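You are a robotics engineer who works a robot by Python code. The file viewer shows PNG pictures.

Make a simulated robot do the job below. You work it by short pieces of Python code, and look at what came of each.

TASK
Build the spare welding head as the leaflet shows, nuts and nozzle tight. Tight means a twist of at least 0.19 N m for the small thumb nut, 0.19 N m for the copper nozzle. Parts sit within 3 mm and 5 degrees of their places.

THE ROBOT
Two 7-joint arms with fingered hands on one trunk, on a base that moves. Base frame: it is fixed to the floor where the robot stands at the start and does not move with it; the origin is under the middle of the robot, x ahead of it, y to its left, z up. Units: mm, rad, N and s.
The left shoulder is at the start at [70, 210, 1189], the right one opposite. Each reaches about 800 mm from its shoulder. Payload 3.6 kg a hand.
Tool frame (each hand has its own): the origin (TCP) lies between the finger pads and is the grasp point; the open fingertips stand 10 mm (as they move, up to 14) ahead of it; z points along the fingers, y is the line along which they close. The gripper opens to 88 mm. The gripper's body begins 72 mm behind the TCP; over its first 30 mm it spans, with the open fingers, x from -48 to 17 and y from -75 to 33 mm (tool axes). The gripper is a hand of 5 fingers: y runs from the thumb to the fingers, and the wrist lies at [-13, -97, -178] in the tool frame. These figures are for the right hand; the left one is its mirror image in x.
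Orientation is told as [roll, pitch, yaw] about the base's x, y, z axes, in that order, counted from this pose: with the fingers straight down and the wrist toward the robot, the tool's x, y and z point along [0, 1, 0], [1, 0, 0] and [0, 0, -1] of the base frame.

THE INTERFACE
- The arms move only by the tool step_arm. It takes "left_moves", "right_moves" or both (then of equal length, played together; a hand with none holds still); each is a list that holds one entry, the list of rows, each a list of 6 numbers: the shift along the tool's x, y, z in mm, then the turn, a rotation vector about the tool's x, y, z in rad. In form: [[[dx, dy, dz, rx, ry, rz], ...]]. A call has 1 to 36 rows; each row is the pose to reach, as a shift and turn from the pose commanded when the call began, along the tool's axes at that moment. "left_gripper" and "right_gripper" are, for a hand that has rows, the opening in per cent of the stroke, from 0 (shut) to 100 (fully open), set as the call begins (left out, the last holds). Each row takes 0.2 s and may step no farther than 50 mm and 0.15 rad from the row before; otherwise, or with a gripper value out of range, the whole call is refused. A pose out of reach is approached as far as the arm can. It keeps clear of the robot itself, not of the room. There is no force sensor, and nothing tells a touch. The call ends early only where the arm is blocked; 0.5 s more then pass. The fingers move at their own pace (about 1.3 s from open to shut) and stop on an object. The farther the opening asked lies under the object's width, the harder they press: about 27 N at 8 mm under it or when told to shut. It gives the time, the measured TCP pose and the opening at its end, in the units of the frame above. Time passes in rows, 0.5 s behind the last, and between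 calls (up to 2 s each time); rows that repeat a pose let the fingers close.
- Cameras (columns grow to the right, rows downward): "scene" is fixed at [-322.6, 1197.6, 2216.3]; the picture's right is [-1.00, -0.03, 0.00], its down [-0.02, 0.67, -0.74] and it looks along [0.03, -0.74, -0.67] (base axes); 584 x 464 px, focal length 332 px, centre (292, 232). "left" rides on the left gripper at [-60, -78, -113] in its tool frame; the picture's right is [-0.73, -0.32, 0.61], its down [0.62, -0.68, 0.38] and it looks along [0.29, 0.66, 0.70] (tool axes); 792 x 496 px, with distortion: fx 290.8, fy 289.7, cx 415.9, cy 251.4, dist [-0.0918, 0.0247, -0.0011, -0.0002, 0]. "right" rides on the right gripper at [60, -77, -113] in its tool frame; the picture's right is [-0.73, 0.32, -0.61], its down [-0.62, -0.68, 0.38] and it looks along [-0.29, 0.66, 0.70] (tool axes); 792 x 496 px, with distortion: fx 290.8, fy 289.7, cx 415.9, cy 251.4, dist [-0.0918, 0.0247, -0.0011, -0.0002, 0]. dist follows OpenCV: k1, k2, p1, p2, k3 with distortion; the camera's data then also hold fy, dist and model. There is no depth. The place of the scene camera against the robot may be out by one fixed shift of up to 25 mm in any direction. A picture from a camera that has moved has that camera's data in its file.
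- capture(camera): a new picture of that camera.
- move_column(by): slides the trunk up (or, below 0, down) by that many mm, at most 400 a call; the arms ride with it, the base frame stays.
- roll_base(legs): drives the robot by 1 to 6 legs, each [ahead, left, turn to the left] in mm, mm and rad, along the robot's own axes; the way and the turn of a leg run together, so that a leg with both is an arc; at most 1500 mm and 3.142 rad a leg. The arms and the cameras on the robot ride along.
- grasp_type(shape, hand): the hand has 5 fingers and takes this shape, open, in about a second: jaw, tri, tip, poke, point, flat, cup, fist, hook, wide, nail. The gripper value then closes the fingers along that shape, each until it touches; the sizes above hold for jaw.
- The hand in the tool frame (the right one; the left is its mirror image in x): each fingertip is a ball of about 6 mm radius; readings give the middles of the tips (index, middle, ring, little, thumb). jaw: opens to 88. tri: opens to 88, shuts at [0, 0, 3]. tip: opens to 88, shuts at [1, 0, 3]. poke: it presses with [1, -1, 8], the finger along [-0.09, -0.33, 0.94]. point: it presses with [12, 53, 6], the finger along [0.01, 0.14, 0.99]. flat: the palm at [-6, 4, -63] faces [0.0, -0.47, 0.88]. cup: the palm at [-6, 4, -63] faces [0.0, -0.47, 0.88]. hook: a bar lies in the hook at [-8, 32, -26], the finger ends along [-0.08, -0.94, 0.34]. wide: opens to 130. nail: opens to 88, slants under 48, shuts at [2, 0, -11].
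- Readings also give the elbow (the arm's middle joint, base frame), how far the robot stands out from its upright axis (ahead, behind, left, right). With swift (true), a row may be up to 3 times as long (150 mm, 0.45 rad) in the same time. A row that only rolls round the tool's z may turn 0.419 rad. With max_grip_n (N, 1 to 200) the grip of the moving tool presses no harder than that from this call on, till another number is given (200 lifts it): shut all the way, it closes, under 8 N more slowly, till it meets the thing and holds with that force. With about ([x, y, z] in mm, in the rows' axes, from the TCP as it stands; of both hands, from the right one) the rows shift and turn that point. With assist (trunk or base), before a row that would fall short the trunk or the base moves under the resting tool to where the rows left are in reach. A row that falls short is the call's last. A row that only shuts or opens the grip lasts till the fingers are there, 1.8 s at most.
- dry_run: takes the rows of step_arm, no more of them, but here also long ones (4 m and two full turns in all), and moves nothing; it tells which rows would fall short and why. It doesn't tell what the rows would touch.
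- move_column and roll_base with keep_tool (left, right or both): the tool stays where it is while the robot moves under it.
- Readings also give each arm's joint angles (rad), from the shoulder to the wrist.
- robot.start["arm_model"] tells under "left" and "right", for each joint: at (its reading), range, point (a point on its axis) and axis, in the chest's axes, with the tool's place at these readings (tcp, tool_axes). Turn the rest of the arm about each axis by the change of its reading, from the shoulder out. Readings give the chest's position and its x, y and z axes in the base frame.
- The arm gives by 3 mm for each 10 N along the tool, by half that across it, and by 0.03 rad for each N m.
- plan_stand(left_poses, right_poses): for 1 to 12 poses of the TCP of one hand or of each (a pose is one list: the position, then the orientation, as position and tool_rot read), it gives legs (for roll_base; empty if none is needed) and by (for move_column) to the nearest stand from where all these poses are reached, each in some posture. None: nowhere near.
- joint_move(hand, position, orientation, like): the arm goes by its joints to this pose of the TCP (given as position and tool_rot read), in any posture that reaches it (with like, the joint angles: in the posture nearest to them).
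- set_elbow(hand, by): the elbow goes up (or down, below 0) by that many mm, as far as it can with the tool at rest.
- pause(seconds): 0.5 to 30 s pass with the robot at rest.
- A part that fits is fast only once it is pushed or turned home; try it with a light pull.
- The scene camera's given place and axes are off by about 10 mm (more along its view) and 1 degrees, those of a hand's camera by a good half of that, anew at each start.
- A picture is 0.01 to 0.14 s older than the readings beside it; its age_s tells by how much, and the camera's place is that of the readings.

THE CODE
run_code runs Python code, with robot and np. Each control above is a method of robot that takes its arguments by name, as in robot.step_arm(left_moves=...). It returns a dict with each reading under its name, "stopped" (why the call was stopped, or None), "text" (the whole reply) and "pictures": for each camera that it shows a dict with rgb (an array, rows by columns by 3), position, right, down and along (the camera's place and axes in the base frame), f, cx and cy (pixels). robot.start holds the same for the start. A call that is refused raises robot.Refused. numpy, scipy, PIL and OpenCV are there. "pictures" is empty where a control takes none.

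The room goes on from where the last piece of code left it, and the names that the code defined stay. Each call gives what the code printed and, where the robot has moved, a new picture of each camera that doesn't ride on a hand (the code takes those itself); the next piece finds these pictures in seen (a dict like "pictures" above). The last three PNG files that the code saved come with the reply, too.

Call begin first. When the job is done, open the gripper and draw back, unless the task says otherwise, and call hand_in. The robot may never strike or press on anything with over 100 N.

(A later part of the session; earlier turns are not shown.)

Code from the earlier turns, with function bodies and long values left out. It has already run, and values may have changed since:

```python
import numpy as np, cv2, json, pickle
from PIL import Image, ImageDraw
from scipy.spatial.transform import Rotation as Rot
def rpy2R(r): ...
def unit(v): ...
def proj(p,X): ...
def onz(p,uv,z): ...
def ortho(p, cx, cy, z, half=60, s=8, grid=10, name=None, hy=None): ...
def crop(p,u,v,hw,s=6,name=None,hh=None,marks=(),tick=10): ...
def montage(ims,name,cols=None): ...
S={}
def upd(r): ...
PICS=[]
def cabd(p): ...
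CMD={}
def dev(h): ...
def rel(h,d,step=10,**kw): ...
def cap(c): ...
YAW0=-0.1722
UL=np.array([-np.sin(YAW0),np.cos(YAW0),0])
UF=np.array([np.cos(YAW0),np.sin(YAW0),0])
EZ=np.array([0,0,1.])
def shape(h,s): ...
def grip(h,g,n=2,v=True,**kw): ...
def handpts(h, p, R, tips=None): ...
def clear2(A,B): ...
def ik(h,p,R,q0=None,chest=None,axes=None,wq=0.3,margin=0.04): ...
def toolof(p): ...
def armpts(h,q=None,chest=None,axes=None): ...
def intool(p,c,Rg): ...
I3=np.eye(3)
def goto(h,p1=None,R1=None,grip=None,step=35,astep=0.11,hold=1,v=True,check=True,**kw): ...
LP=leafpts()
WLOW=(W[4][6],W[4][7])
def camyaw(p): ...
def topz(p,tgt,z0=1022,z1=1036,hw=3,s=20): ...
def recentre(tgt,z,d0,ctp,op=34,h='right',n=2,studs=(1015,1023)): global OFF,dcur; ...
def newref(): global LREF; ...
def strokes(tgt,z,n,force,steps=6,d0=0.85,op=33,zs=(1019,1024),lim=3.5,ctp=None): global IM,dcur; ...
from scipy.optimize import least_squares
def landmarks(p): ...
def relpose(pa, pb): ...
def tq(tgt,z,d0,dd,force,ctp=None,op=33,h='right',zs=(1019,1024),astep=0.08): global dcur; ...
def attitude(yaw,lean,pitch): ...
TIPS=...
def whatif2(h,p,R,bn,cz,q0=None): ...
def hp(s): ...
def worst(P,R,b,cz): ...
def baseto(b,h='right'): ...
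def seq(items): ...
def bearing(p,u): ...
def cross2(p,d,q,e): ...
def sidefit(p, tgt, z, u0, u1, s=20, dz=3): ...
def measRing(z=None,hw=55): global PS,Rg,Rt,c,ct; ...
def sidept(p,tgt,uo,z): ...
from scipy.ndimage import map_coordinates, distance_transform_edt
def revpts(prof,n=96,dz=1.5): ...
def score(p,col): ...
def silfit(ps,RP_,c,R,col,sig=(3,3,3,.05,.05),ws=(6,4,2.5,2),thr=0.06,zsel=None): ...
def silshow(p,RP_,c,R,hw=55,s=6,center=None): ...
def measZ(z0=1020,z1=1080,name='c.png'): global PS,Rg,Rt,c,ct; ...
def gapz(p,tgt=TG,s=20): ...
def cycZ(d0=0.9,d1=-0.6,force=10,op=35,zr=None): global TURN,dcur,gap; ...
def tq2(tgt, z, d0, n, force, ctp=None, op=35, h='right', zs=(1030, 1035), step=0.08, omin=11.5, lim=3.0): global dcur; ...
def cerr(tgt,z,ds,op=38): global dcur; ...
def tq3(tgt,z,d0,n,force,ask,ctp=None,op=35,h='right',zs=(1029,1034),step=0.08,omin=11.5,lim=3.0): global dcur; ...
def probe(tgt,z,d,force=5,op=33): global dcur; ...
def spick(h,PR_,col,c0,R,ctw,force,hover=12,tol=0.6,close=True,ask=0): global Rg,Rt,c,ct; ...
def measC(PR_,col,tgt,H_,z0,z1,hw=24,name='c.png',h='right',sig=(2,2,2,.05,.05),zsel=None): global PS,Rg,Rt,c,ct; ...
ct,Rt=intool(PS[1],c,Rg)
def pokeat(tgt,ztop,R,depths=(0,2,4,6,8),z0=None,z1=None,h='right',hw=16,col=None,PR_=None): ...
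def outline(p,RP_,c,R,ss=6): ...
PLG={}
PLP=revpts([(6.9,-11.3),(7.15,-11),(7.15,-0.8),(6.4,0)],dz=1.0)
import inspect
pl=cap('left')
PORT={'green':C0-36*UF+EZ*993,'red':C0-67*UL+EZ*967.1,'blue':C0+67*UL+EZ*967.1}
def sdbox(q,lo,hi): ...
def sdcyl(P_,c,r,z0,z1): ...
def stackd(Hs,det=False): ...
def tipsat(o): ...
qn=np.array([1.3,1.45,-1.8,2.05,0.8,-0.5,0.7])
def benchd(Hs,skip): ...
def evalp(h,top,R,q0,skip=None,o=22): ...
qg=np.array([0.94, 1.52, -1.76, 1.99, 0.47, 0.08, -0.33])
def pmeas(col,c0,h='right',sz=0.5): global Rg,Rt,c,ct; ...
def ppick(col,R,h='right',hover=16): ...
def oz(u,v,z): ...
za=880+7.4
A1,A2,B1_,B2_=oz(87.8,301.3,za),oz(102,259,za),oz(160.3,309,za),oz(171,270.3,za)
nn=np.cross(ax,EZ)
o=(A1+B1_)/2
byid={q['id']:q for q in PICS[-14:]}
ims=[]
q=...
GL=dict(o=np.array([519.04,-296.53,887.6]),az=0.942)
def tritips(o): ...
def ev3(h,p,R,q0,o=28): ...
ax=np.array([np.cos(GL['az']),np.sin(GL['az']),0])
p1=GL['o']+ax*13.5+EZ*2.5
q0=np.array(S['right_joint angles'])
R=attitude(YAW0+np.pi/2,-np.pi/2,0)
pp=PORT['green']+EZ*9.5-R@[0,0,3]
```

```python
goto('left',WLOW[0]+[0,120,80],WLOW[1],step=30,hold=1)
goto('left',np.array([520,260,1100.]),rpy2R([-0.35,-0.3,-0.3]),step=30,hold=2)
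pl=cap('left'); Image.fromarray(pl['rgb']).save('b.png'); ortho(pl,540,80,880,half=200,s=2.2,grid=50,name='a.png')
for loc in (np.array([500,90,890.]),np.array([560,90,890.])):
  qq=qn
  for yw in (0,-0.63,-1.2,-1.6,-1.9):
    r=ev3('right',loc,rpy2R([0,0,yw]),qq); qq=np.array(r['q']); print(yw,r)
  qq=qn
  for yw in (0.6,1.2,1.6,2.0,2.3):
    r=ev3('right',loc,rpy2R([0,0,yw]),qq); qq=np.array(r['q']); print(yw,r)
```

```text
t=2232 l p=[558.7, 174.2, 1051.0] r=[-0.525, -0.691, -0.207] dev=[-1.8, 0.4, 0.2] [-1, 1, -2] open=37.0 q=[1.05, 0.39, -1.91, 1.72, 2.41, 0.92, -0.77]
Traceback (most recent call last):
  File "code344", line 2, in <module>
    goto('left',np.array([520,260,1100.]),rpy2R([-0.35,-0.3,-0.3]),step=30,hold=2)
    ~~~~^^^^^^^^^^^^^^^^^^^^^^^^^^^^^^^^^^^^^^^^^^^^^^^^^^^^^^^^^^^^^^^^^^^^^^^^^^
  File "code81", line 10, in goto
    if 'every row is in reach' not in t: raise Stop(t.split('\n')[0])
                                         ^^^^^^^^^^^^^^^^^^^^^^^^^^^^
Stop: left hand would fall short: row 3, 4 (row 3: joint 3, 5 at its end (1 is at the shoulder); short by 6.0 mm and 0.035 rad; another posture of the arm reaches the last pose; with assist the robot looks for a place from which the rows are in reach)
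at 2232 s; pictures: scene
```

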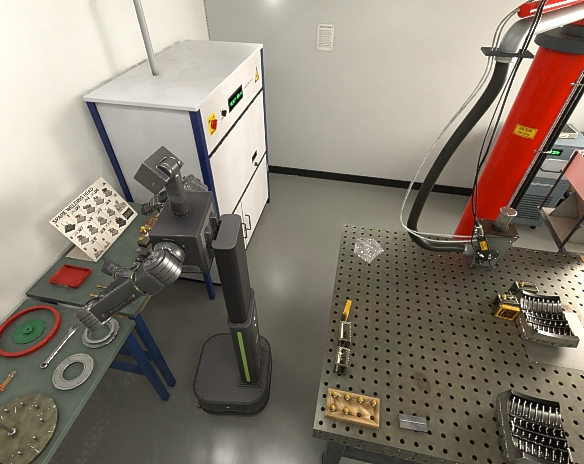

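```python
pl=cap('left'); Image.fromarray(pl['rgb']).save('b.png'); ortho(pl,540,80,880,half=200,s=2.2,grid=50,name='a.png')
for loc in (np.array([500,90,890.]),np.array([560,90,890.])):
  qq=qn
  for yw in (0,-0.63,-1.2,-1.6,-1.9):
    r=ev3('right',loc,rpy2R([0,0,yw]),qq); qq=np.array(r['q']); print(yw,r)
  qq=qn
  for yw in (0.6,1.2,1.6,2.0,2.3):
    r=ev3('right',loc,rpy2R([0,0,yw]),qq); qq=np.array(r['q']); print(yw,r)
```

```text
0 {'e': 0.0, 'q': [0.77, 0.81, -1.65, 1.79, 0.08, -0.97, 1.58], 'st': (np.float64(33.8), 'silver', 26), 'blk': 268, 'arm': 55, 'leaf': 244, 'cab': 259, 'zA': 972}
-0.63 {'e': 0.0, 'q': [1.19, 0.52, -2.2, 1.72, 0.44, -1.31, 2.42], 'st': (np.float64(27.0), 'silver', 22), 'blk': 267, 'arm': 83, 'leaf': 245, 'cab': 345, 'zA': 972}
-1.2 {'e': 0.0, 'q': [1.34, 0.26, -2.4, 1.54, 1.0, -1.31, 2.87], 'st': (np.float64(36.5), 'silver', 22), 'blk': 274, 'arm': 100, 'leaf': 255, 'cab': 422, 'zA': 972}
-1.6 {'e': 13.9, 'q': [1.33, 0.18, -2.39, 1.31, 1.38, -1.31, 2.9], 'st': (np.float64(44.6), 'silver', 8), 'blk': 274, 'arm': 104, 'leaf': 268, 'cab': 445, 'zA': 971}
-1.9 {'e': 22.6, 'q': [1.33, 0.09, -2.47, 1.09, 1.72, -1.31, 2.9], 'st': (np.float64(43.5), 'silver', 1), 'blk': 277, 'arm': 106, 'leaf': 245, 'cab': 471, 'zA': 968}
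0.6 {'e': 0.0, 'q': [0.83, 0.9, -1.68, 1.71, 0.34, -0.47, 0.89], 'st': (np.float64(27.5), 'silver', 27), 'blk': 268, 'arm': 21, 'leaf': 241, 'cab': 240, 'zA': 972}
1.2 {'e': 0.0, 'q': [0.88, 0.86, -1.65, 1.51, 1.66, -0.42, -0.84], 'st': (np.float64(-6.2), 'nutL', 33), 'blk': 228, 'arm': -4, 'leaf': 245, 'cab': 250, 'zA': 972}
1.6 {'e': 0.0, 'q': [0.88, 0.78, -1.57, 1.35, 1.94, -0.74, -1.44], 'st': (np.float64(-14.4), 'nutL', 33), 'blk': 213, 'arm': -12, 'leaf': 246, 'cab': 271, 'zA': 972}
2.0 {'e': 0.0, 'q': [0.95, 0.66, -1.61, 1.17, 2.01, -1.02, -1.81], 'st': (np.float64(-9.8), 'block', 34), 'blk': 216, 'arm': 6, 'leaf': 226, 'cab': 305, 'zA': 972}
2.3 {'e': 0.0, 'q': [1.0, 0.56, -1.67, 1.05, 2.01, -1.19, -2.05], 'st': (np.float64(-14.1), 'nutL', 34), 'blk': 217, 'arm': 26, 'leaf': 210, 'cab': 334, 'zA': 972}
0 {'e': 0.0, 'q': [0.9, 0.72, -1.7, 1.59, 0.22, -0.86, 1.53], 'st': (np.float64(42.1), 'silver', 32), 'blk': 260, 'arm': 39, 'leaf': 188, 'cab': 287, 'zA': 972}
-0.63 {'e': 0.0, 'q': [0.89, 0.56, -1.67, 1.51, 0.31, -1.31, 1.99], 'st': (np.float64(38.6), 'silver', 22), 'blk': 253, 'arm': 73, 'leaf': 188, 'cab': 332, 'zA': 972}
-1.2 {'e': 0.0, 'q': [1.26, 0.26, -2.24, 1.29, 0.99, -1.31, 2.63], 'st': (np.float64(39.8), 'silver', 22), 'blk': 261, 'arm': 101, 'leaf': 197, 'cab': 423, 'zA': 972}
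-1.6 {'e': 0.0, 'q': [1.29, 0.13, -2.35, 1.08, 1.38, -1.31, 2.78], 'st': (np.float64(49.7), 'silver', 22), 'blk': 261, 'arm': 113, 'leaf': 209, 'cab': 463, 'zA': 972}
-1.9 {'e': 0.2, 'q': [1.29, 0.03, -2.47, 0.88, 1.72, -1.31, 2.84], 'st': (np.float64(53.7), 'silver', 4), 'blk': 262, 'arm': 116, 'leaf': 203, 'cab': 488, 'zA': 972}
0.6 {'e': 0.0, 'q': [0.97, 0.78, -1.77, 1.49, 0.6, -0.37, 0.73], 'st': (np.float64(6.7), 'nutL', 33), 'blk': 246, 'arm': 10, 'leaf': 184, 'cab': 273, 'zA': 972}
1.2 {'e': 0.0, 'q': [1.03, 0.71, -1.79, 1.24, 2.08, -0.45, -1.16], 'st': (np.float64(-9.6), 'nutL', 33), 'blk': 209, 'arm': -7, 'leaf': 190, 'cab': 292, 'zA': 972}
1.6 {'e': 0.0, 'q': [1.0, 0.6, -1.68, 1.01, 2.19, -0.82, -1.63], 'st': (np.float64(4.2), 'block', 34), 'blk': 202, 'arm': 15, 'leaf': 194, 'cab': 322, 'zA': 972}
2.0 {'e': 0.0, 'q': [1.03, 0.44, -1.69, 0.73, 2.2, -1.15, -2.01], 'st': (np.float64(-5.1), 'block', 34), 'blk': 210, 'arm': 37, 'leaf': 174, 'cab': 372, 'zA': 972}
2.3 {'e': 0.0, 'q': [1.12, 0.22, -2.18, 0.43, 2.61, -1.31, -2.39], 'st': (np.float64(13.6), 'block', 34), 'blk': 203, 'arm': 53, 'leaf': 158, 'cab': 434, 'zA': 972}
at 2234 s; pictures: b.png, a.png
```

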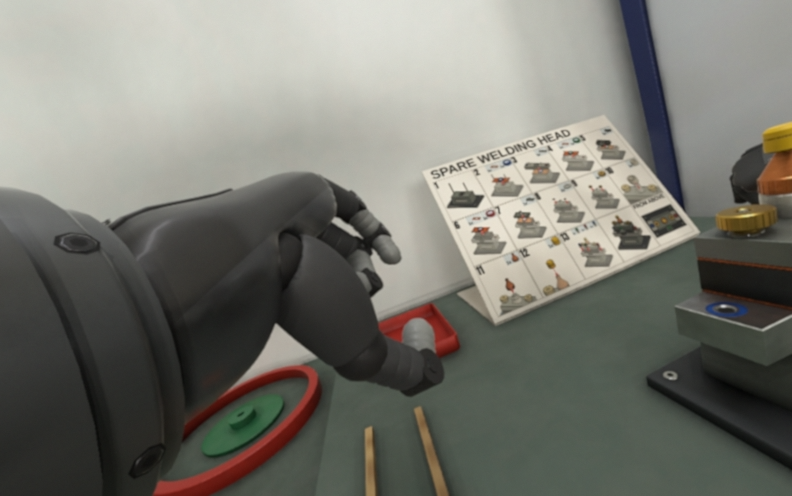

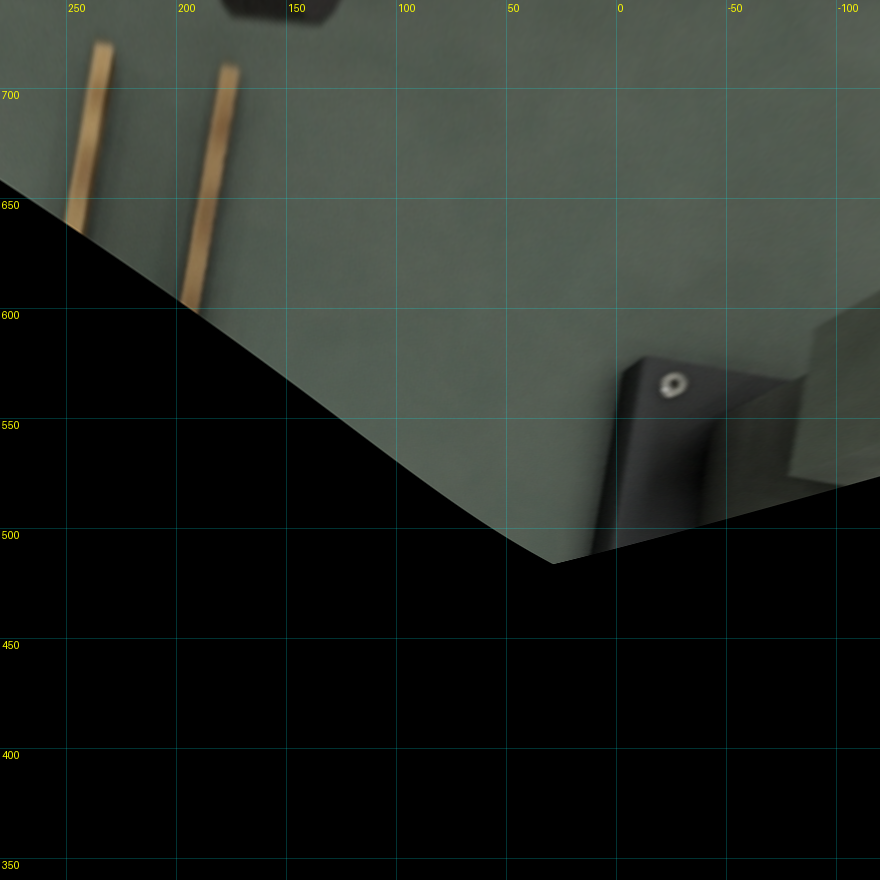

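```python
q1_=np.array([0.83,0.95,-1.49,0.97,0.95,-1.31,2.39]); q2_=np.array([0.6,1.0,-1.2,0.9,2.3,-0.7,-1.5])
for x in (420,450,480):
  for y in (-270,-300):
    loc=np.array([x,y,890.])
    for yr in (-2.4,-2.55):
        a=ev3('right',loc,rpy2R([0,0,yr]),q1_); b=ev3('right',loc,rpy2R([0,0,yr+np.pi]),q2_)
        print(x,y,yr,'| rel',a['e'],a['q'],a['st'][0],a['arm'],a['cab'],'| pick',b['e'],b['q'],b['cab'])
pr=cap('right'); ortho(pr,480,-290,880,half=130,s=3,grid=20,name='a.png')
ortho(cap('scene'),480,-200,880,half=300,s=1.4,grid=50,name='b.png')
```

```text
420 -270 -2.4 | rel 0.0 [1.0, 1.02, -1.86, 1.12, 1.26, -1.31, 2.72] 20.0 23 215 | pick 0.0 [0.3, 1.22, -1.05, 0.93, 2.66, -0.78, -1.89] 90
420 -270 -2.55 | rel 0.0 [1.05, 0.97, -1.95, 1.03, 1.42, -1.31, 2.76] 27.9 31 225 | pick 0.0 [0.22, 1.26, -1.01, 1.03, 2.72, -0.63, -1.8] 99
420 -300 -2.4 | rel 0.0 [0.92, 1.02, -1.72, 1.0, 1.22, -1.31, 2.6] 46.5 50 206 | pick 0.0 [0.38, 1.15, -1.06, 0.69, 2.65, -0.93, -1.95] 61
420 -300 -2.55 | rel 0.0 [0.98, 0.97, -1.84, 0.89, 1.39, -1.31, 2.64] 55.1 58 201 | pick 0.0 [0.27, 1.2, -0.98, 0.83, 2.68, -0.78, -1.84] 69
450 -270 -2.4 | rel 0.0 [1.03, 0.92, -1.89, 0.96, 1.32, -1.31, 2.64] 20.4 24 238 | pick 0.0 [0.4, 1.13, -1.04, 0.81, 2.54, -0.85, -1.83] 95
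450 -270 -2.55 | rel 0.0 [1.08, 0.86, -2.0, 0.84, 1.51, -1.31, 2.67] 31.3 35 236 | pick 0.0 [0.34, 1.19, -1.03, 0.92, 2.59, -0.69, -1.72] 104
450 -300 -2.4 | rel 0.0 [0.95, 0.91, -1.75, 0.82, 1.27, -1.31, 2.52] 46.7 50 211 | pick 0.0 [0.5, 1.02, -1.02, 0.49, 2.5, -1.03, -1.92] 66
450 -300 -2.55 | rel 0.0 [1.01, 0.83, -1.9, 0.67, 1.48, -1.31, 2.54] 57.9 61 206 | pick 0.0 [0.4, 1.11, -1.0, 0.69, 2.57, -0.84, -1.78] 74
480 -270 -2.4 | rel 0.0 [1.04, 0.79, -1.9, 0.74, 1.39, -1.31, 2.53] 29.9 31 246 | pick 0.0 [0.53, 1.03, -1.06, 0.62, 2.46, -0.93, -1.81] 101
480 -270 -2.55 | rel 0.0 [1.07, 0.7, -2.08, 0.56, 1.65, -1.31, 2.53] 40.9 36 241 | pick 0.0 [0.46, 1.1, -1.05, 0.78, 2.5, -0.76, -1.67] 109
480 -300 -2.4 | rel 0.0 [0.96, 0.75, -1.72, 0.53, 1.3, -1.31, 2.37] 54.3 54 217 | pick 5.2 [0.66, 0.87, -1.01, 0.19, 2.38, -1.13, -1.96] 76
480 -300 -2.55 | rel 2.8 [0.97, 0.59, -1.97, 0.19, 1.66, -1.31, 2.3] 65.8 59 213 | pick 0.0 [0.55, 0.98, -1.02, 0.45, 2.48, -0.95, -1.79] 79
at 2237 s; pictures: a.png, b.png
```

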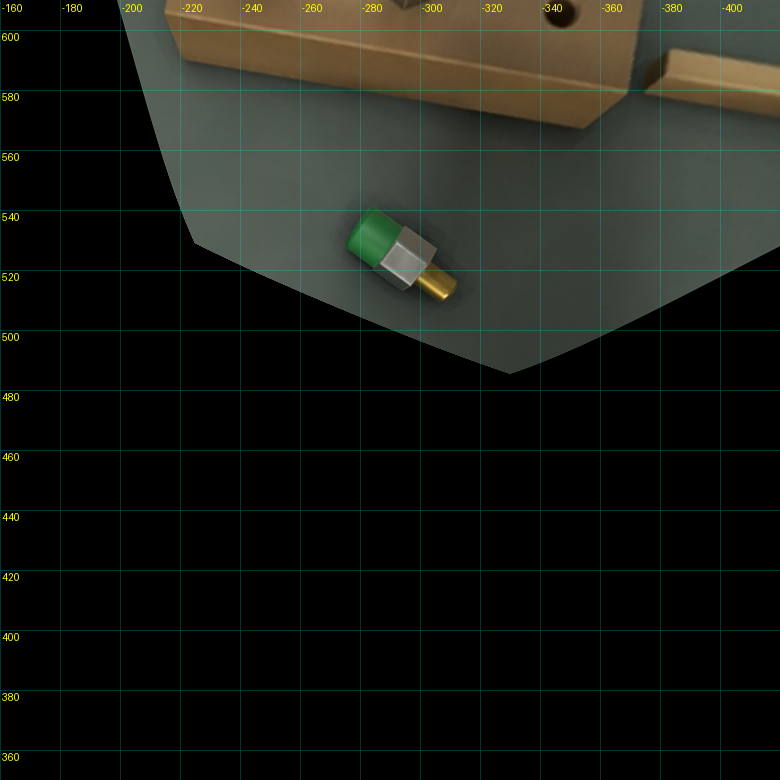

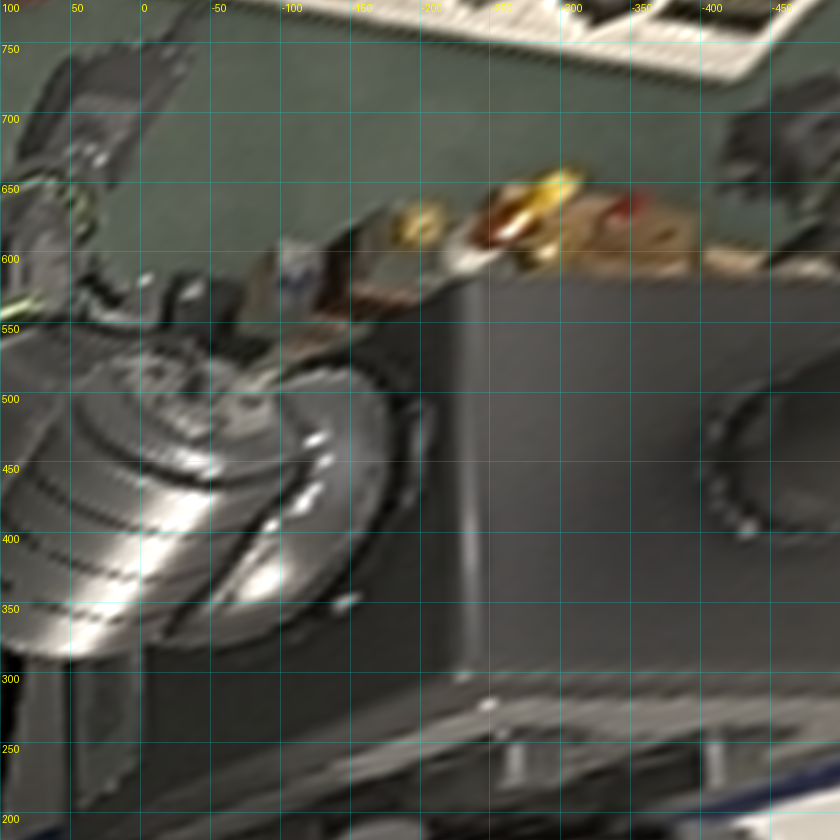

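```python
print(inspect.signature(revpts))
def lscore(p,col):
    f=p['rgb'].astype(np.float32); r,g,b_=f[...,0],f[...,1],f[...,2]
    return {'green':g-0.7*r-0.3*b_,'red':r-0.7*g-0.3*b_,'blue':b_-0.7*r-0.3*g,'brass':0.6*r+0.4*g-b_}[col]/200
def ringpts(prof,n=96):
    a=np.linspace(0,2*np.pi,n,endpoint=False); return np.array([np.c_[r*np.cos(a),r*np.sin(a),np.full(n,z)] for r,z in prof])
STP=ringpts([(3.3,-34.5)]+[(4,z) for z in np.linspace(-33.8,-23,12)])
def plugfit(ps,c,R,col,sig=(3,3,3,.05,.05,.05),ws=(6,4,2.5,2),thr=0.05,stem=True,cap_=True,sb=0.2):
    c0,Ra=np.array(c,float),R.copy(); x=np.zeros(7)
    parts=([(PLP,col,(-99,99))] if cap_ else [])+([(STP,'brass',(-40,-26))] if stem else [])
    SC=[{k:lscore(p,k) for _,k,_ in parts} for p in ps]
    def pose(x):
        Rn=Rot.from_rotvec(x[3:6]).as_matrix()@Ra
        return c0+x[:3]+(Ra[:,2]-Rn[:,2])*-12,Rn
    for w in ws:
        c,R=pose(x); D=[]
        for p,scs in zip(ps,SC):
          for PR_,k,zs in parts:
            sc=scs[k]; X,N=outline(p,PR_,c,R); m=(X[:,2]>zs[0])&(X[:,2]<zs[1]); X,N=X[m],N[m]
            uv=proj(p,X@R.T+c); t=np.arange(-w-1.5,w+1.51,0.25); q=uv[:,None]+N[:,None]*t[None,:,None]
            v=map_coordinates(sc,[q[...,1],q[...,0]],order=1,cval=0); g=v[:,:-12]-v[:,12:]; j=g.argmax(1); ok=(g.max(1)>thr)&(j>0)&(j<g.shape[1]-1); E=[]
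            for i in np.where(ok)[0]:
                seg=v[i,j[i]:j[i]+13]; fr=np.clip((seg-seg[-1])/(seg[0]-seg[-1]),0,1); E.append(t[j[i]]+0.25*(fr.sum()-0.5))
            D.append((p,X[ok],N[ok],uv[ok]+N[ok]*np.array(E).reshape(-1,1)))
        def res(x):
            c,R=pose(x); return np.concatenate([((proj(p,X@R.T+c)-U)*N).sum(1)+x[6] for p,X,N,U in D if len(X)])
        def full(x):
            r=res(x); return np.r_[np.sign(r)*np.sqrt(np.log1p((r/0.5)**2))*0.5/0.6,x[:6]/np.array(sig),x[6]/sb]
        x=least_squares(full,x,x_scale=[1,1,1,.02,.02,.02,1]).x
    r=res(x); c,R=pose(x); return c,R,dict(n=[len(d[1]) for d in D],inl=int((abs(r)<0.8).sum()),med=round(float(np.median(abs(r))),2),bias=round(float(x[6]),2))
def plugshow(p,c,R,hw=55,s=6,extra=()):
    u0=np.round(proj(p,(c-R[:,2]*17)[None])[0]).astype(int)
    im=Image.fromarray(p['rgb']).crop((u0[0]-hw,u0[1]-hw,u0[0]+hw,u0[1]+hw)).resize((int(2*hw*s),)*2,Image.BICUBIC); dr=ImageDraw.Draw(im)
    for PR_,colr in ((PLP,(0,255,255)),(STP,(255,0,255))):
        X,N=outline(p,PR_,c,R)
        for u in ((proj(p,X@R.T+c)-u0+hw+0.5)*s)[::2]: dr.ellipse([u[0]-1,u[1]-1,u[0]+1,u[1]+1],fill=colr)
    for X in extra:
        for u in (proj(p,np.atleast_2d(X))-u0+hw+0.5)*s: dr.ellipse([u[0]-1.5,u[1]-1.5,u[0]+1.5,u[1]+1.5],fill=(255,255,0))
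    return im
def Rlying(az):
    a=np.array([np.cos(az),np.sin(az),0]); return np.c_[np.cross(EZ,a),EZ,a]
cG,RG_,info=plugfit([pr],GL['o']+ax*23,Rlying(GL['az']),'green',sig=(3,3,.5,.01,.01,.1)); print(cG,RG_[:,2],info)
im0=plugshow(pr,cG,RG_,hw=85,s=4)
rel('right',np.array([-40,15,45.]),step=20,v=False)
shape('right','tri'); R=rpy2R([0,0,-0.63])
goto('right',np.r_[(GL['o']+ax*10.5)[:2],965],R,grip=32,step=20,hold=1)
goto('right',np.r_[(GL['o']+ax*10.5)[:2],920],R,step=15,hold=2); print(S['right_fingertips'])
p=cap('right'); c,Rg,info=plugfit([p],cG,RG_,'green',sig=(3,3,.5,.01,.01,.1)); print(c,Rg[:,2],info)
montage([im0,plugshow(p,c,Rg,hw=60,s=5.6)],'a.png'); Image.fromarray(p['rgb']).save('b.png')
```

```text
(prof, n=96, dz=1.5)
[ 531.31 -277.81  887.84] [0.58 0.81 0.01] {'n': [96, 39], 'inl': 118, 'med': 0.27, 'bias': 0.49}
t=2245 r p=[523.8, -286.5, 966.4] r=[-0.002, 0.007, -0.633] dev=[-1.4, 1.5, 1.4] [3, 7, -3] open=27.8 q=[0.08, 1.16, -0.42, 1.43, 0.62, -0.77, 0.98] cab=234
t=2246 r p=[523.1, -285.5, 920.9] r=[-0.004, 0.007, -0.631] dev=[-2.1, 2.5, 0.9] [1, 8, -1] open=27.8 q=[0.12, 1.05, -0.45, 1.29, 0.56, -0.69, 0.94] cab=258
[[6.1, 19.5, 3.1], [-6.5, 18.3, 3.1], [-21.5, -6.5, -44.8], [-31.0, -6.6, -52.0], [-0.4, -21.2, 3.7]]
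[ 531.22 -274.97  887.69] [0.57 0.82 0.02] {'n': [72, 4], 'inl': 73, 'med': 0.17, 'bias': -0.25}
at 2246 s; pictures: scene, a.png, b.png
```

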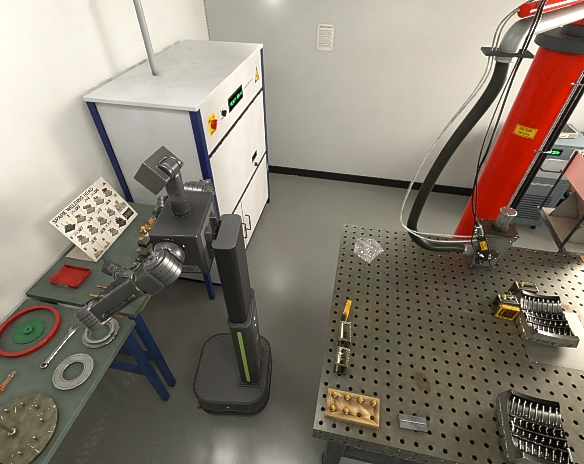

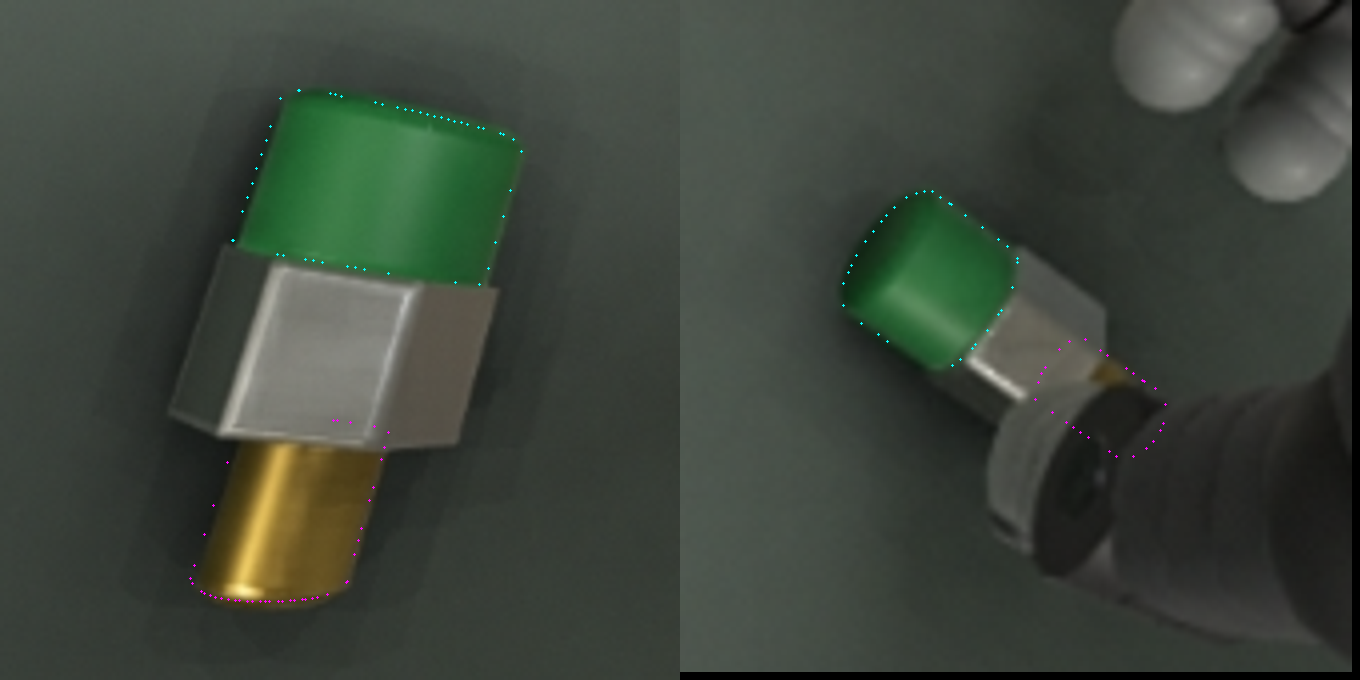

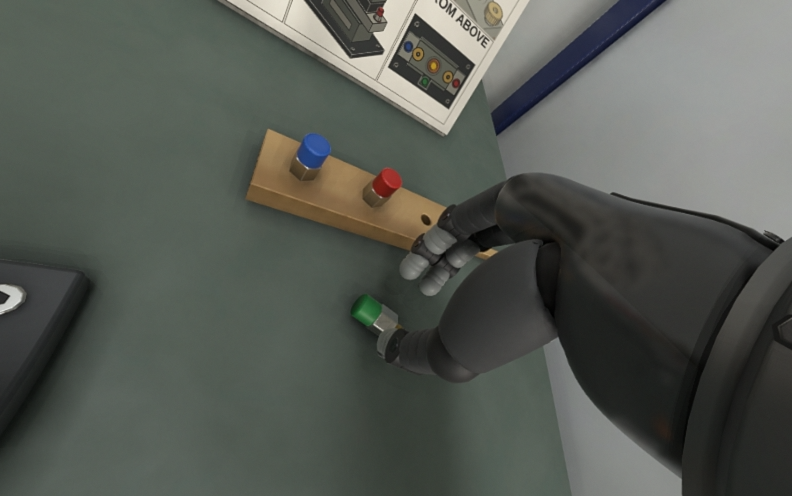

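```python
def lmeas(col='green',h='right',stem=False):
    global c,Rg,ct,Rt
    p=cap(h); c,Rg,info=plugfit([p],np.r_[c[:2],887.8],Rlying(np.arctan2(Rg[1,2],Rg[0,2])),col,sig=(3,3,.7,.005,.005,.05),stem=stem); ct,Rt=intool(p,c,Rg)
    print('c',c,'ct',ct,'axis in tool',Rt[:,2].round(3),info,'z',S[h+'_position'][2],CMD[h][0][2].round(1)); return p
ctw=np.array([12.5,-1.2,3.2])
p=lmeas(); t,Rr=toolof(p); e=Rr@(ct-ctw)
rel('right',np.r_[e[:2],0]-EZ*(CMD['right'][0][2]-903),step=8,hold=2,v=False); p=lmeas(); e=Rr@(ct-ctw)
rel('right',np.r_[e[:2]*0.8,-9],step=4,hold=2,v=False); p=lmeas(); print(S['right_fingertips'])
for k in range(3):
    e=Rr@(ct-ctw); rel('right',np.r_[e[:2]*0.5,-1.5],step=4,hold=1,v=False); p=lmeas(); print(S['right_fingertips'],dev('right')[0])
montage([plugshow(p,c,Rg,hw=60,s=5.6)],'a.png')
```

```text
c [ 531.16 -274.77  887.63] ct [13.38  0.04 31.27] axis in tool [ 1.   -0.05 -0.  ] {'n': [65], 'inl': 59, 'med': 0.25, 'bias': -0.13} z 920.9 920.0
c [ 531.12 -276.56  887.96] ct [12.14 -2.   16.16] axis in tool [ 1.   -0.04 -0.01] {'n': [82], 'inl': 77, 'med': 0.21, 'bias': 0.04} z 903.9 903.0
c [ 531.25 -275.78  887.76] ct [12.84 -0.68  6.4 ] axis in tool [ 1.   -0.06 -0.01] {'n': [80], 'inl': 68, 'med': 0.32, 'bias': -0.06} z 894.7 894.0
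[[6.1, 19.5, 3.1], [-6.5, 18.3, 3.1], [-21.5, -6.5, -44.8], [-31.0, -6.6, -52.0], [-0.4, -21.2, 3.7]]
c [ 531.44 -276.35  888.01] ct [12.38 -0.95  5.98] axis in tool [ 1.   -0.07 -0.01] {'n': [85], 'inl': 70, 'med': 0.27, 'bias': 0.07} z 894.2 892.5
[[6.1, 19.5, 3.1], [-6.5, 18.3, 3.1], [-21.5, -6.5, -44.8], [-31.0, -6.6, -52.0], [-0.4, -21.2, 3.7]] [-1.5   0.13  1.7 ]
c [ 530.99 -276.74  887.9 ] ct [12.3  -1.08  4.48] axis in tool [ 1.   -0.07 -0.01] {'n': [80], 'inl': 73, 'med': 0.27, 'bias': 0.0} z 890.9 891.0
[[6.1, 19.5, 3.1], [-6.5, 18.3, 3.1], [-21.5, -6.5, -44.8], [-31.0, -6.6, -52.0], [-0.4, -21.2, 3.7]] [-1.95  0.25 -0.1 ]
c [ 530.8  -275.92  887.69] ct [13.13 -1.68  2.62] axis in tool [ 1.   -0.09 -0.  ] {'n': [84], 'inl': 70, 'med': 0.33, 'bias': -0.1} z 890.2 889.5
[[6.1, 19.5, 3.1], [-6.5, 18.3, 3.1], [-21.5, -6.5, -44.8], [-31.0, -6.6, -52.0], [-0.4, -21.2, 3.7]] [-2.34  1.26  0.7 ]
at 2250 s; pictures: scene, a.png
```

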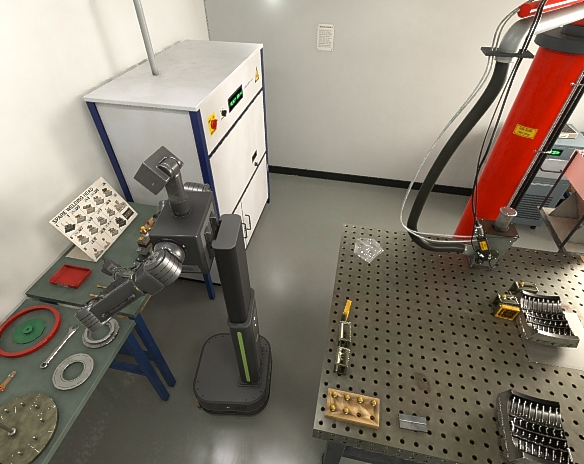

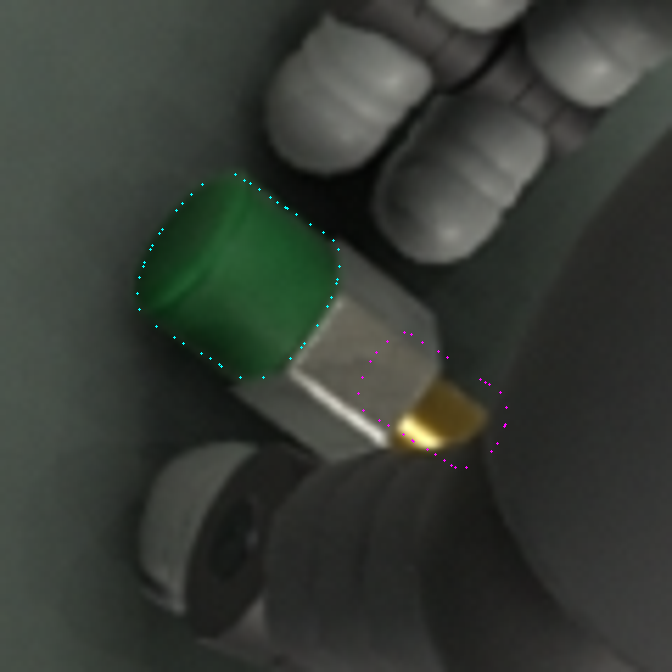

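```python
for k in range(3):
    rel('right',np.array([0,0,-1.2]),step=4,hold=1,v=False); p=lmeas(); print(np.array(S['right_fingertips'])[[0,1,4]].tolist(),dev('right')[0])
    if abs(S['right_fingertips'][4][2]-3.7)>0.05 or abs(S['right_fingertips'][0][2]-3.1)>0.05: break
montage([plugshow(p,c,Rg,hw=60,s=5.6)],'a.png')
```

```text
c [ 530.93 -276.28  887.7 ] ct [12.79 -1.43  2.15] axis in tool [ 1.   -0.08 -0.  ] {'n': [79], 'inl': 67, 'med': 0.28, 'bias': -0.09} z 889.7 888.3
[[6.1, 19.5, 3.1], [-6.5, 18.3, 3.1], [-0.4, -21.2, 3.7]] [-2.24  1.36  1.4 ]
c [ 531.73 -275.34  887.71] ct [12.37 -1.18  2.06] axis in tool [ 1.   -0.08 -0.  ] {'n': [82], 'inl': 70, 'med': 0.28, 'bias': -0.08} z 890.0 887.1
[[6.1, 19.5, 3.1], [-6.5, 18.3, 3.1], [-0.9, -19.7, 3.5]] [-1.94  1.36  2.9 ]
at 2251 s; pictures: scene, a.png
```

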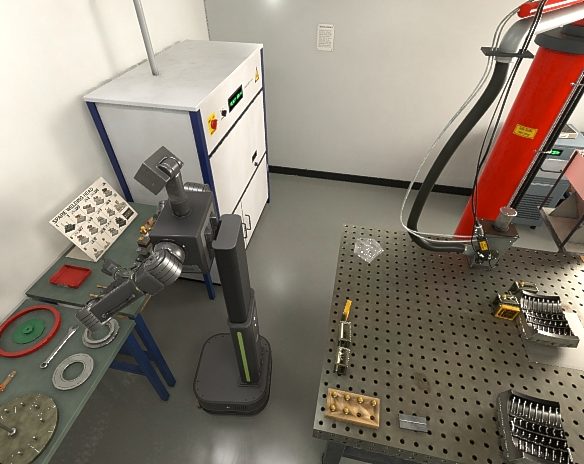

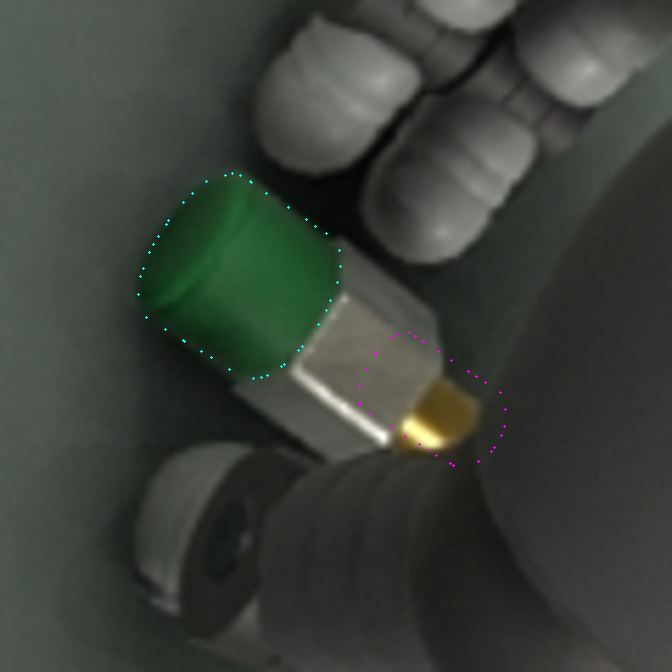

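```python
rel('right',np.array([0,0,3.2]),step=4,hold=2,v=False); print(dev('right')[0],S['right_position'])
grip('right',8/0.88,n=3,max_grip_n=6); p=cap('right')
t,Rr=toolof(p); c,Rg,info=plugfit([p],c,Rg,'green',sig=(2,2,1,.03,.03,.05),stem=False); ct,Rt=intool(p,c,Rg); print(ct,Rt[:,2],info)
montage([plugshow(p,c,Rg,hw=60,s=5.6)],'a.png')
```

```text
[-2.74  1.36  0.7 ] [523.4, -286.7, 891.0]
open 15.0 [[6.3, 12.1, 2.9], [-6.4, 11.8, 3.2], [-21.3, -6.6, -52.9], [-30.2, -7.0, -56.6], [0.2, -11.7, 2.3]] dev [-2.5  1.3  0.7]
[13.16 -0.14  2.53] [ 1.   -0.03 -0.04] {'n': [70], 'inl': 69, 'med': 0.19, 'bias': -0.41}
at 2254 s; pictures: scene, a.png
```

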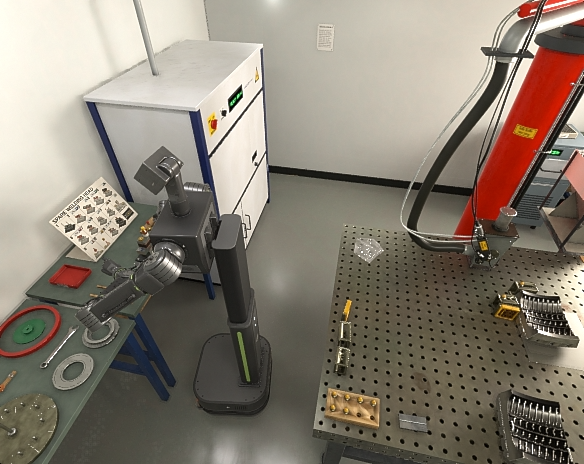

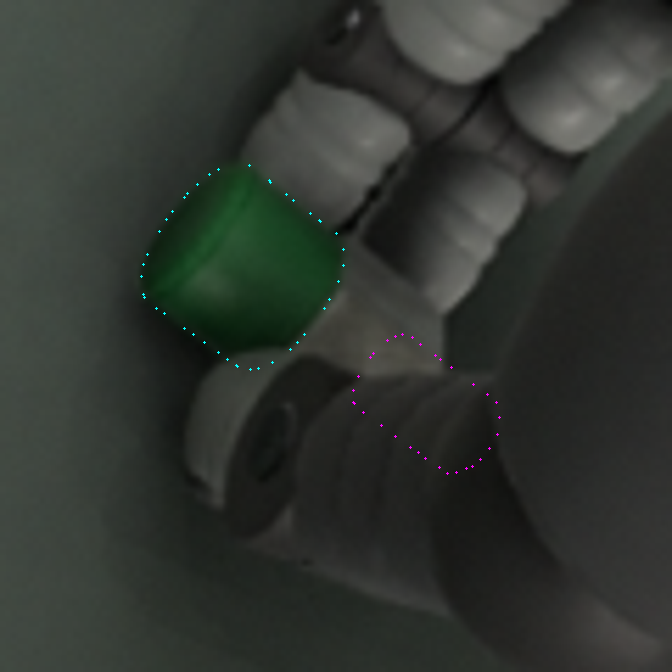

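```python
def inhand(col='green',h='right',stem=False,sig=(1.5,1.5,1.5,.04,.04,.04)):
    global c,Rg,ct,Rt
    p=cap(h); t,Rr=toolof(p); c,Rg,info=plugfit([p],t+Rr@ct,Rr@Rt,col,sig=sig,stem=stem); ct,Rt=intool(p,c,Rg); print('ct',ct,Rt[:,2].round(3),info,'open',S[h+'_opening']); return p
ims=[]
for dz in (5,10):
    rel('right',EZ*dz,step=4,hold=2,v=False); p=inhand(); ims.append(plugshow(p,c,Rg,hw=60,s=5))
montage(ims,'a.png')
qq=np.array(S['right_joint angles']); ROUTE=[]
for loc,yw in (((500,-305,905),-0.9),((475,-312,905),-1.3),((465,-315,905),-1.7),((460,-312,905),-2.1),((455,-300,905),-2.4),((455,-295,905),-2.55)):
    r=ev3('right',np.array(loc,float),rpy2R([0,0,yw]),qq,o=16); qq=np.array(r['q']); print(yw,r); ROUTE.append((np.array(loc,float),rpy2R([0,0,yw])))
```

```text
ct [12.7   0.57  3.73] [ 1.   -0.02 -0.06] {'n': [66], 'inl': 65, 'med': 0.15, 'bias': -0.27} open 15.0
ct [12.48  0.97  4.29] [ 1.   -0.02 -0.07] {'n': [70], 'inl': 70, 'med': 0.11, 'bias': -0.16} open 15.0
-0.9 {'e': 0.0, 'q': [0.07, 0.98, -0.37, 1.26, 0.39, -0.81, 1.2], 'st': (np.float64(49.8), 'nutR', 34), 'blk': 40, 'arm': 81, 'leaf': 185, 'cab': 190, 'zA': 987}
-1.3 {'e': 0.0, 'q': [0.07, 0.92, -0.31, 1.29, 0.28, -1.1, 1.54], 'st': (np.float64(58.8), 'silver', 34), 'blk': 72, 'arm': 67, 'leaf': 217, 'cab': 198, 'zA': 987}
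-1.7 {'e': 0.0, 'q': [0.26, 0.95, -0.56, 1.19, 0.39, -1.31, 1.9], 'st': (np.float64(50.1), 'nutR', 33), 'blk': 94, 'arm': 53, 'leaf': 216, 'cab': 204, 'zA': 987}
-2.1 {'e': 0.0, 'q': [0.82, 1.01, -1.46, 1.0, 0.95, -1.31, 2.35], 'st': (np.float64(49.7), 'nutR', 33), 'blk': 89, 'arm': 53, 'leaf': 196, 'cab': 207, 'zA': 987}
-2.4 {'e': 0.0, 'q': [1.04, 0.92, -1.87, 0.86, 1.33, -1.31, 2.54], 'st': (np.float64(54.2), 'nutR', 33), 'blk': 88, 'arm': 57, 'leaf': 190, 'cab': 212, 'zA': 987}
-2.55 {'e': 0.0, 'q': [1.1, 0.86, -2.03, 0.76, 1.55, -1.31, 2.58], 'st': (np.float64(60.8), 'nutR', 33), 'blk': 87, 'arm': 64, 'leaf': 188, 'cab': 212, 'zA': 987}
at 2256 s; pictures: scene, a.png
```

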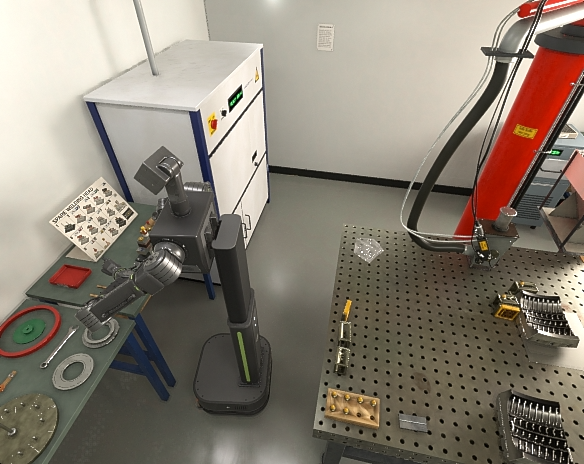

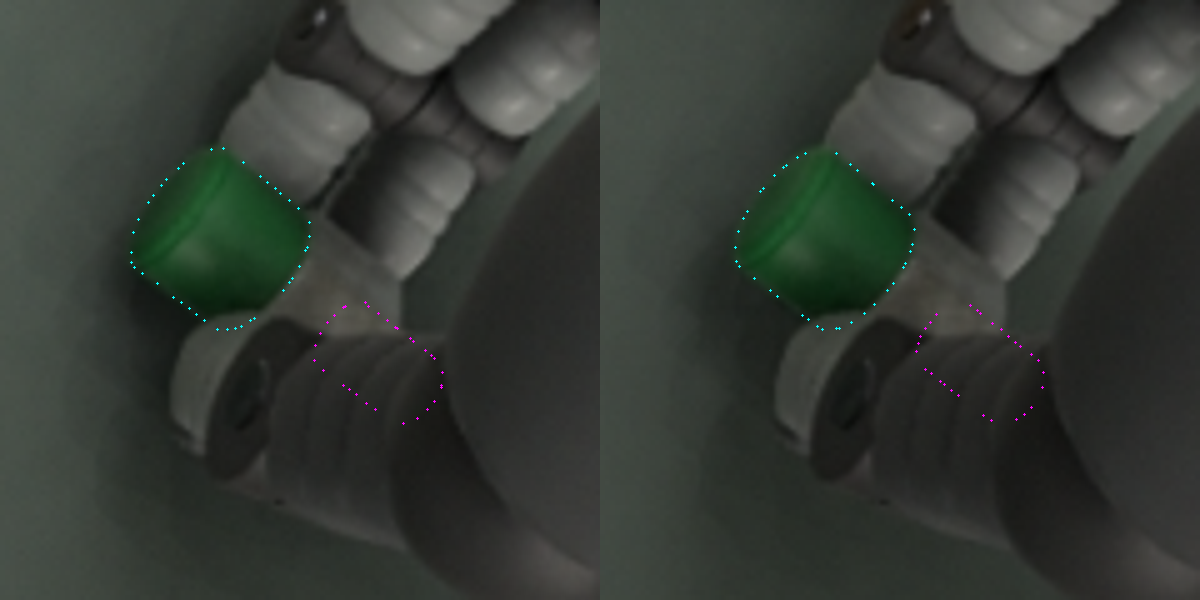

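```python
for loc,R in ROUTE:
    goto('right',loc,R,step=15,astep=0.1,hold=0)
    A=armpts('right',np.array(S['right_joint angles'])); print('  arm-stack',round(stackd(A)))
p=inhand(); montage([Image.fromarray(p['rgb'])],'a.png')
```

```text
t=2257 r p=[499.0, -304.6, 904.5] r=[-0.004, 0.005, -0.902] dev=[-1.0, 0.4, -0.5] [1, 6, -2] open=15.0 q=[0.05, 0.99, -0.35, 1.28, 0.39, -0.83, 1.21] cab=260
  arm-stack 84
t=2259 r p=[473.3, -312.8, 906.1] r=[-0.001, 0.003, -1.303] dev=[-1.7, -0.8, 1.1] [3, 2, -3] open=15.0 q=[0.04, 0.91, -0.26, 1.3, 0.27, -1.12, 1.52] cab=276
  arm-stack 70
t=2260 r p=[463.9, -314.3, 905.7] r=[-0.008, -0.001, -1.704] dev=[-1.1, 0.7, 0.7] [0, 8, -4] open=15.1 q=[0.15, 0.8, -0.22, 1.2, 0.19, -1.38, 1.74] cab=303
  arm-stack 54
t=2262 r p=[459.4, -311.9, 905.6] r=[-0.003, 0.001, -2.101] dev=[-0.6, 0.1, 0.6] [2, 2, -1] open=14.2 q=[0.61, 0.99, -1.07, 1.02, 0.75, -1.41, 2.27] cab=284
  arm-stack 52
t=2263 r p=[454.5, -299.4, 905.8] r=[-0.007, -0.002, -2.402] dev=[-0.5, 0.6, 0.8] [4, 6, -2] open=14.2 q=[0.88, 0.95, -1.53, 0.88, 1.13, -1.42, 2.5] cab=300
  arm-stack 57
t=2264 r p=[454.7, -293.4, 907.4] r=[-0.005, -0.003, -2.55] dev=[-0.3, 1.6, 2.4] [2, 5, 0] open=14.1 q=[0.98, 0.91, -1.72, 0.8, 1.33, -1.41, 2.59] cab=312
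  arm-stack 63
ct [12.14  0.52  4.36] [ 0.99 -0.03 -0.09] {'n': [69], 'inl': 69, 'med': 0.12, 'bias': -0.06} open 14.1
at 2264 s; pictures: scene, a.png
```

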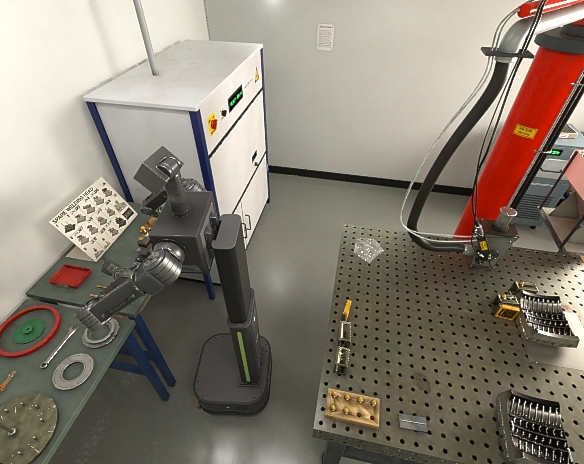

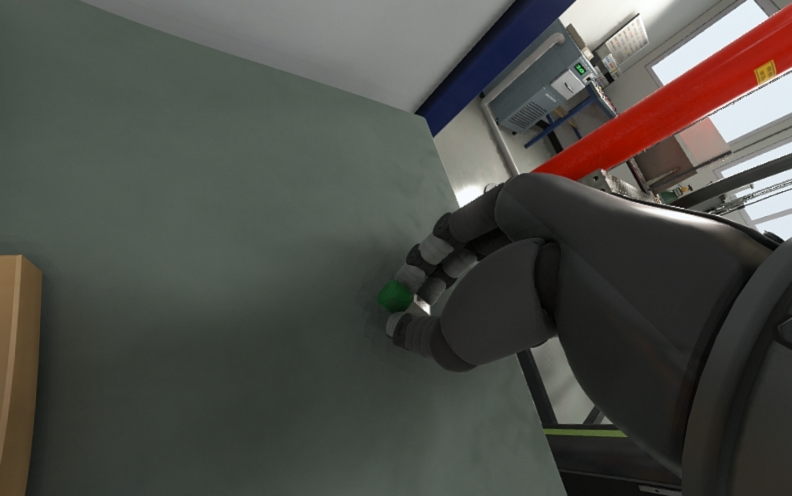

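```python
print(onz(p,np.array([520.,350]),880),onz(p,np.array([430.,125]),880))
R=CMD['right'][1]
goto('right',np.array([455,-295,894.]),R,step=5,hold=1); goto('right',np.array([455,-295,889.3]),R,step=2,hold=2); print(S['right_fingertips'])
grip('right',19/0.88,n=3); upd(robot.pause(seconds=1)); p=lmeas(); ims=[plugshow(p,c,Rg,hw=60,s=5)]
grip('right',28/0.88,n=2); p=lmeas(); ims.append(plugshow(p,c,Rg,hw=60,s=5))
rel('right',EZ*25,step=6,hold=2,v=False); p=lmeas(); ims.append(plugshow(p,c,Rg,hw=60,s=5))
montage(ims,'a.png',cols=3)
```

```text
[ 352.52 -223.33  880.  ] [ 319.88 -435.07  880.  ]
t=2265 r p=[454.6, -295.4, 894.1] r=[-0.005, -0.005, -2.55] dev=[-0.4, -0.4, 0.1] [1, 7, 0] open=14.1 q=[0.98, 0.86, -1.78, 0.72, 1.39, -1.37, 2.56] cab=324
t=2266 r p=[455.2, -294.4, 889.8] r=[-0.005, -0.005, -2.55] dev=[0.2, 0.6, 0.5] [1, 7, 0] open=12.4 q=[0.97, 0.84, -1.78, 0.68, 1.39, -1.36, 2.54] cab=327
[[6.4, 10.8, 3.3], [-8.0, 11.9, 3.0], [-21.1, -3.7, -54.4], [-30.9, -5.2, -59.7], [0.2, -11.7, 2.3]]
open 19.1 [[7.2, 13.2, 2.9], [-8.1, 15.2, 3.0], [-21.1, -3.7, -54.4], [-30.9, -5.2, -59.7], [-0.4, -16.0, 3.0]] dev [0.3 0.6 0.7]
c [ 462.9  -305.79  887.83] ct [12.44 -0.6   2.89] axis in tool [ 1.   -0.05 -0.01] {'n': [69], 'inl': 64, 'med': 0.2, 'bias': -0.01} z 890.5 889.3
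open 28.8 [[6.9, 19.7, 4.0], [-7.3, 19.4, 2.7], [-21.1, -4.9, -47.7], [-29.8, -6.7, -53.4], [-0.1, -22.6, 3.5]] dev [0.7 0.9 0.9]
c [ 462.49 -305.68  887.97] ct [12.2   0.12  2.43] axis in tool [ 1.   -0.07 -0.01] {'n': [88], 'inl': 77, 'med': 0.31, 'bias': 0.02} z 890.2 889.3
c [ 463.52 -306.28  887.8 ] ct [12.19 -1.27 26.94] axis in tool [ 1.   -0.03 -0.01] {'n': [75], 'inl': 75, 'med': 0.19, 'bias': 0.05} z 915.2 914.3
at 2272 s; pictures: scene, a.png
```

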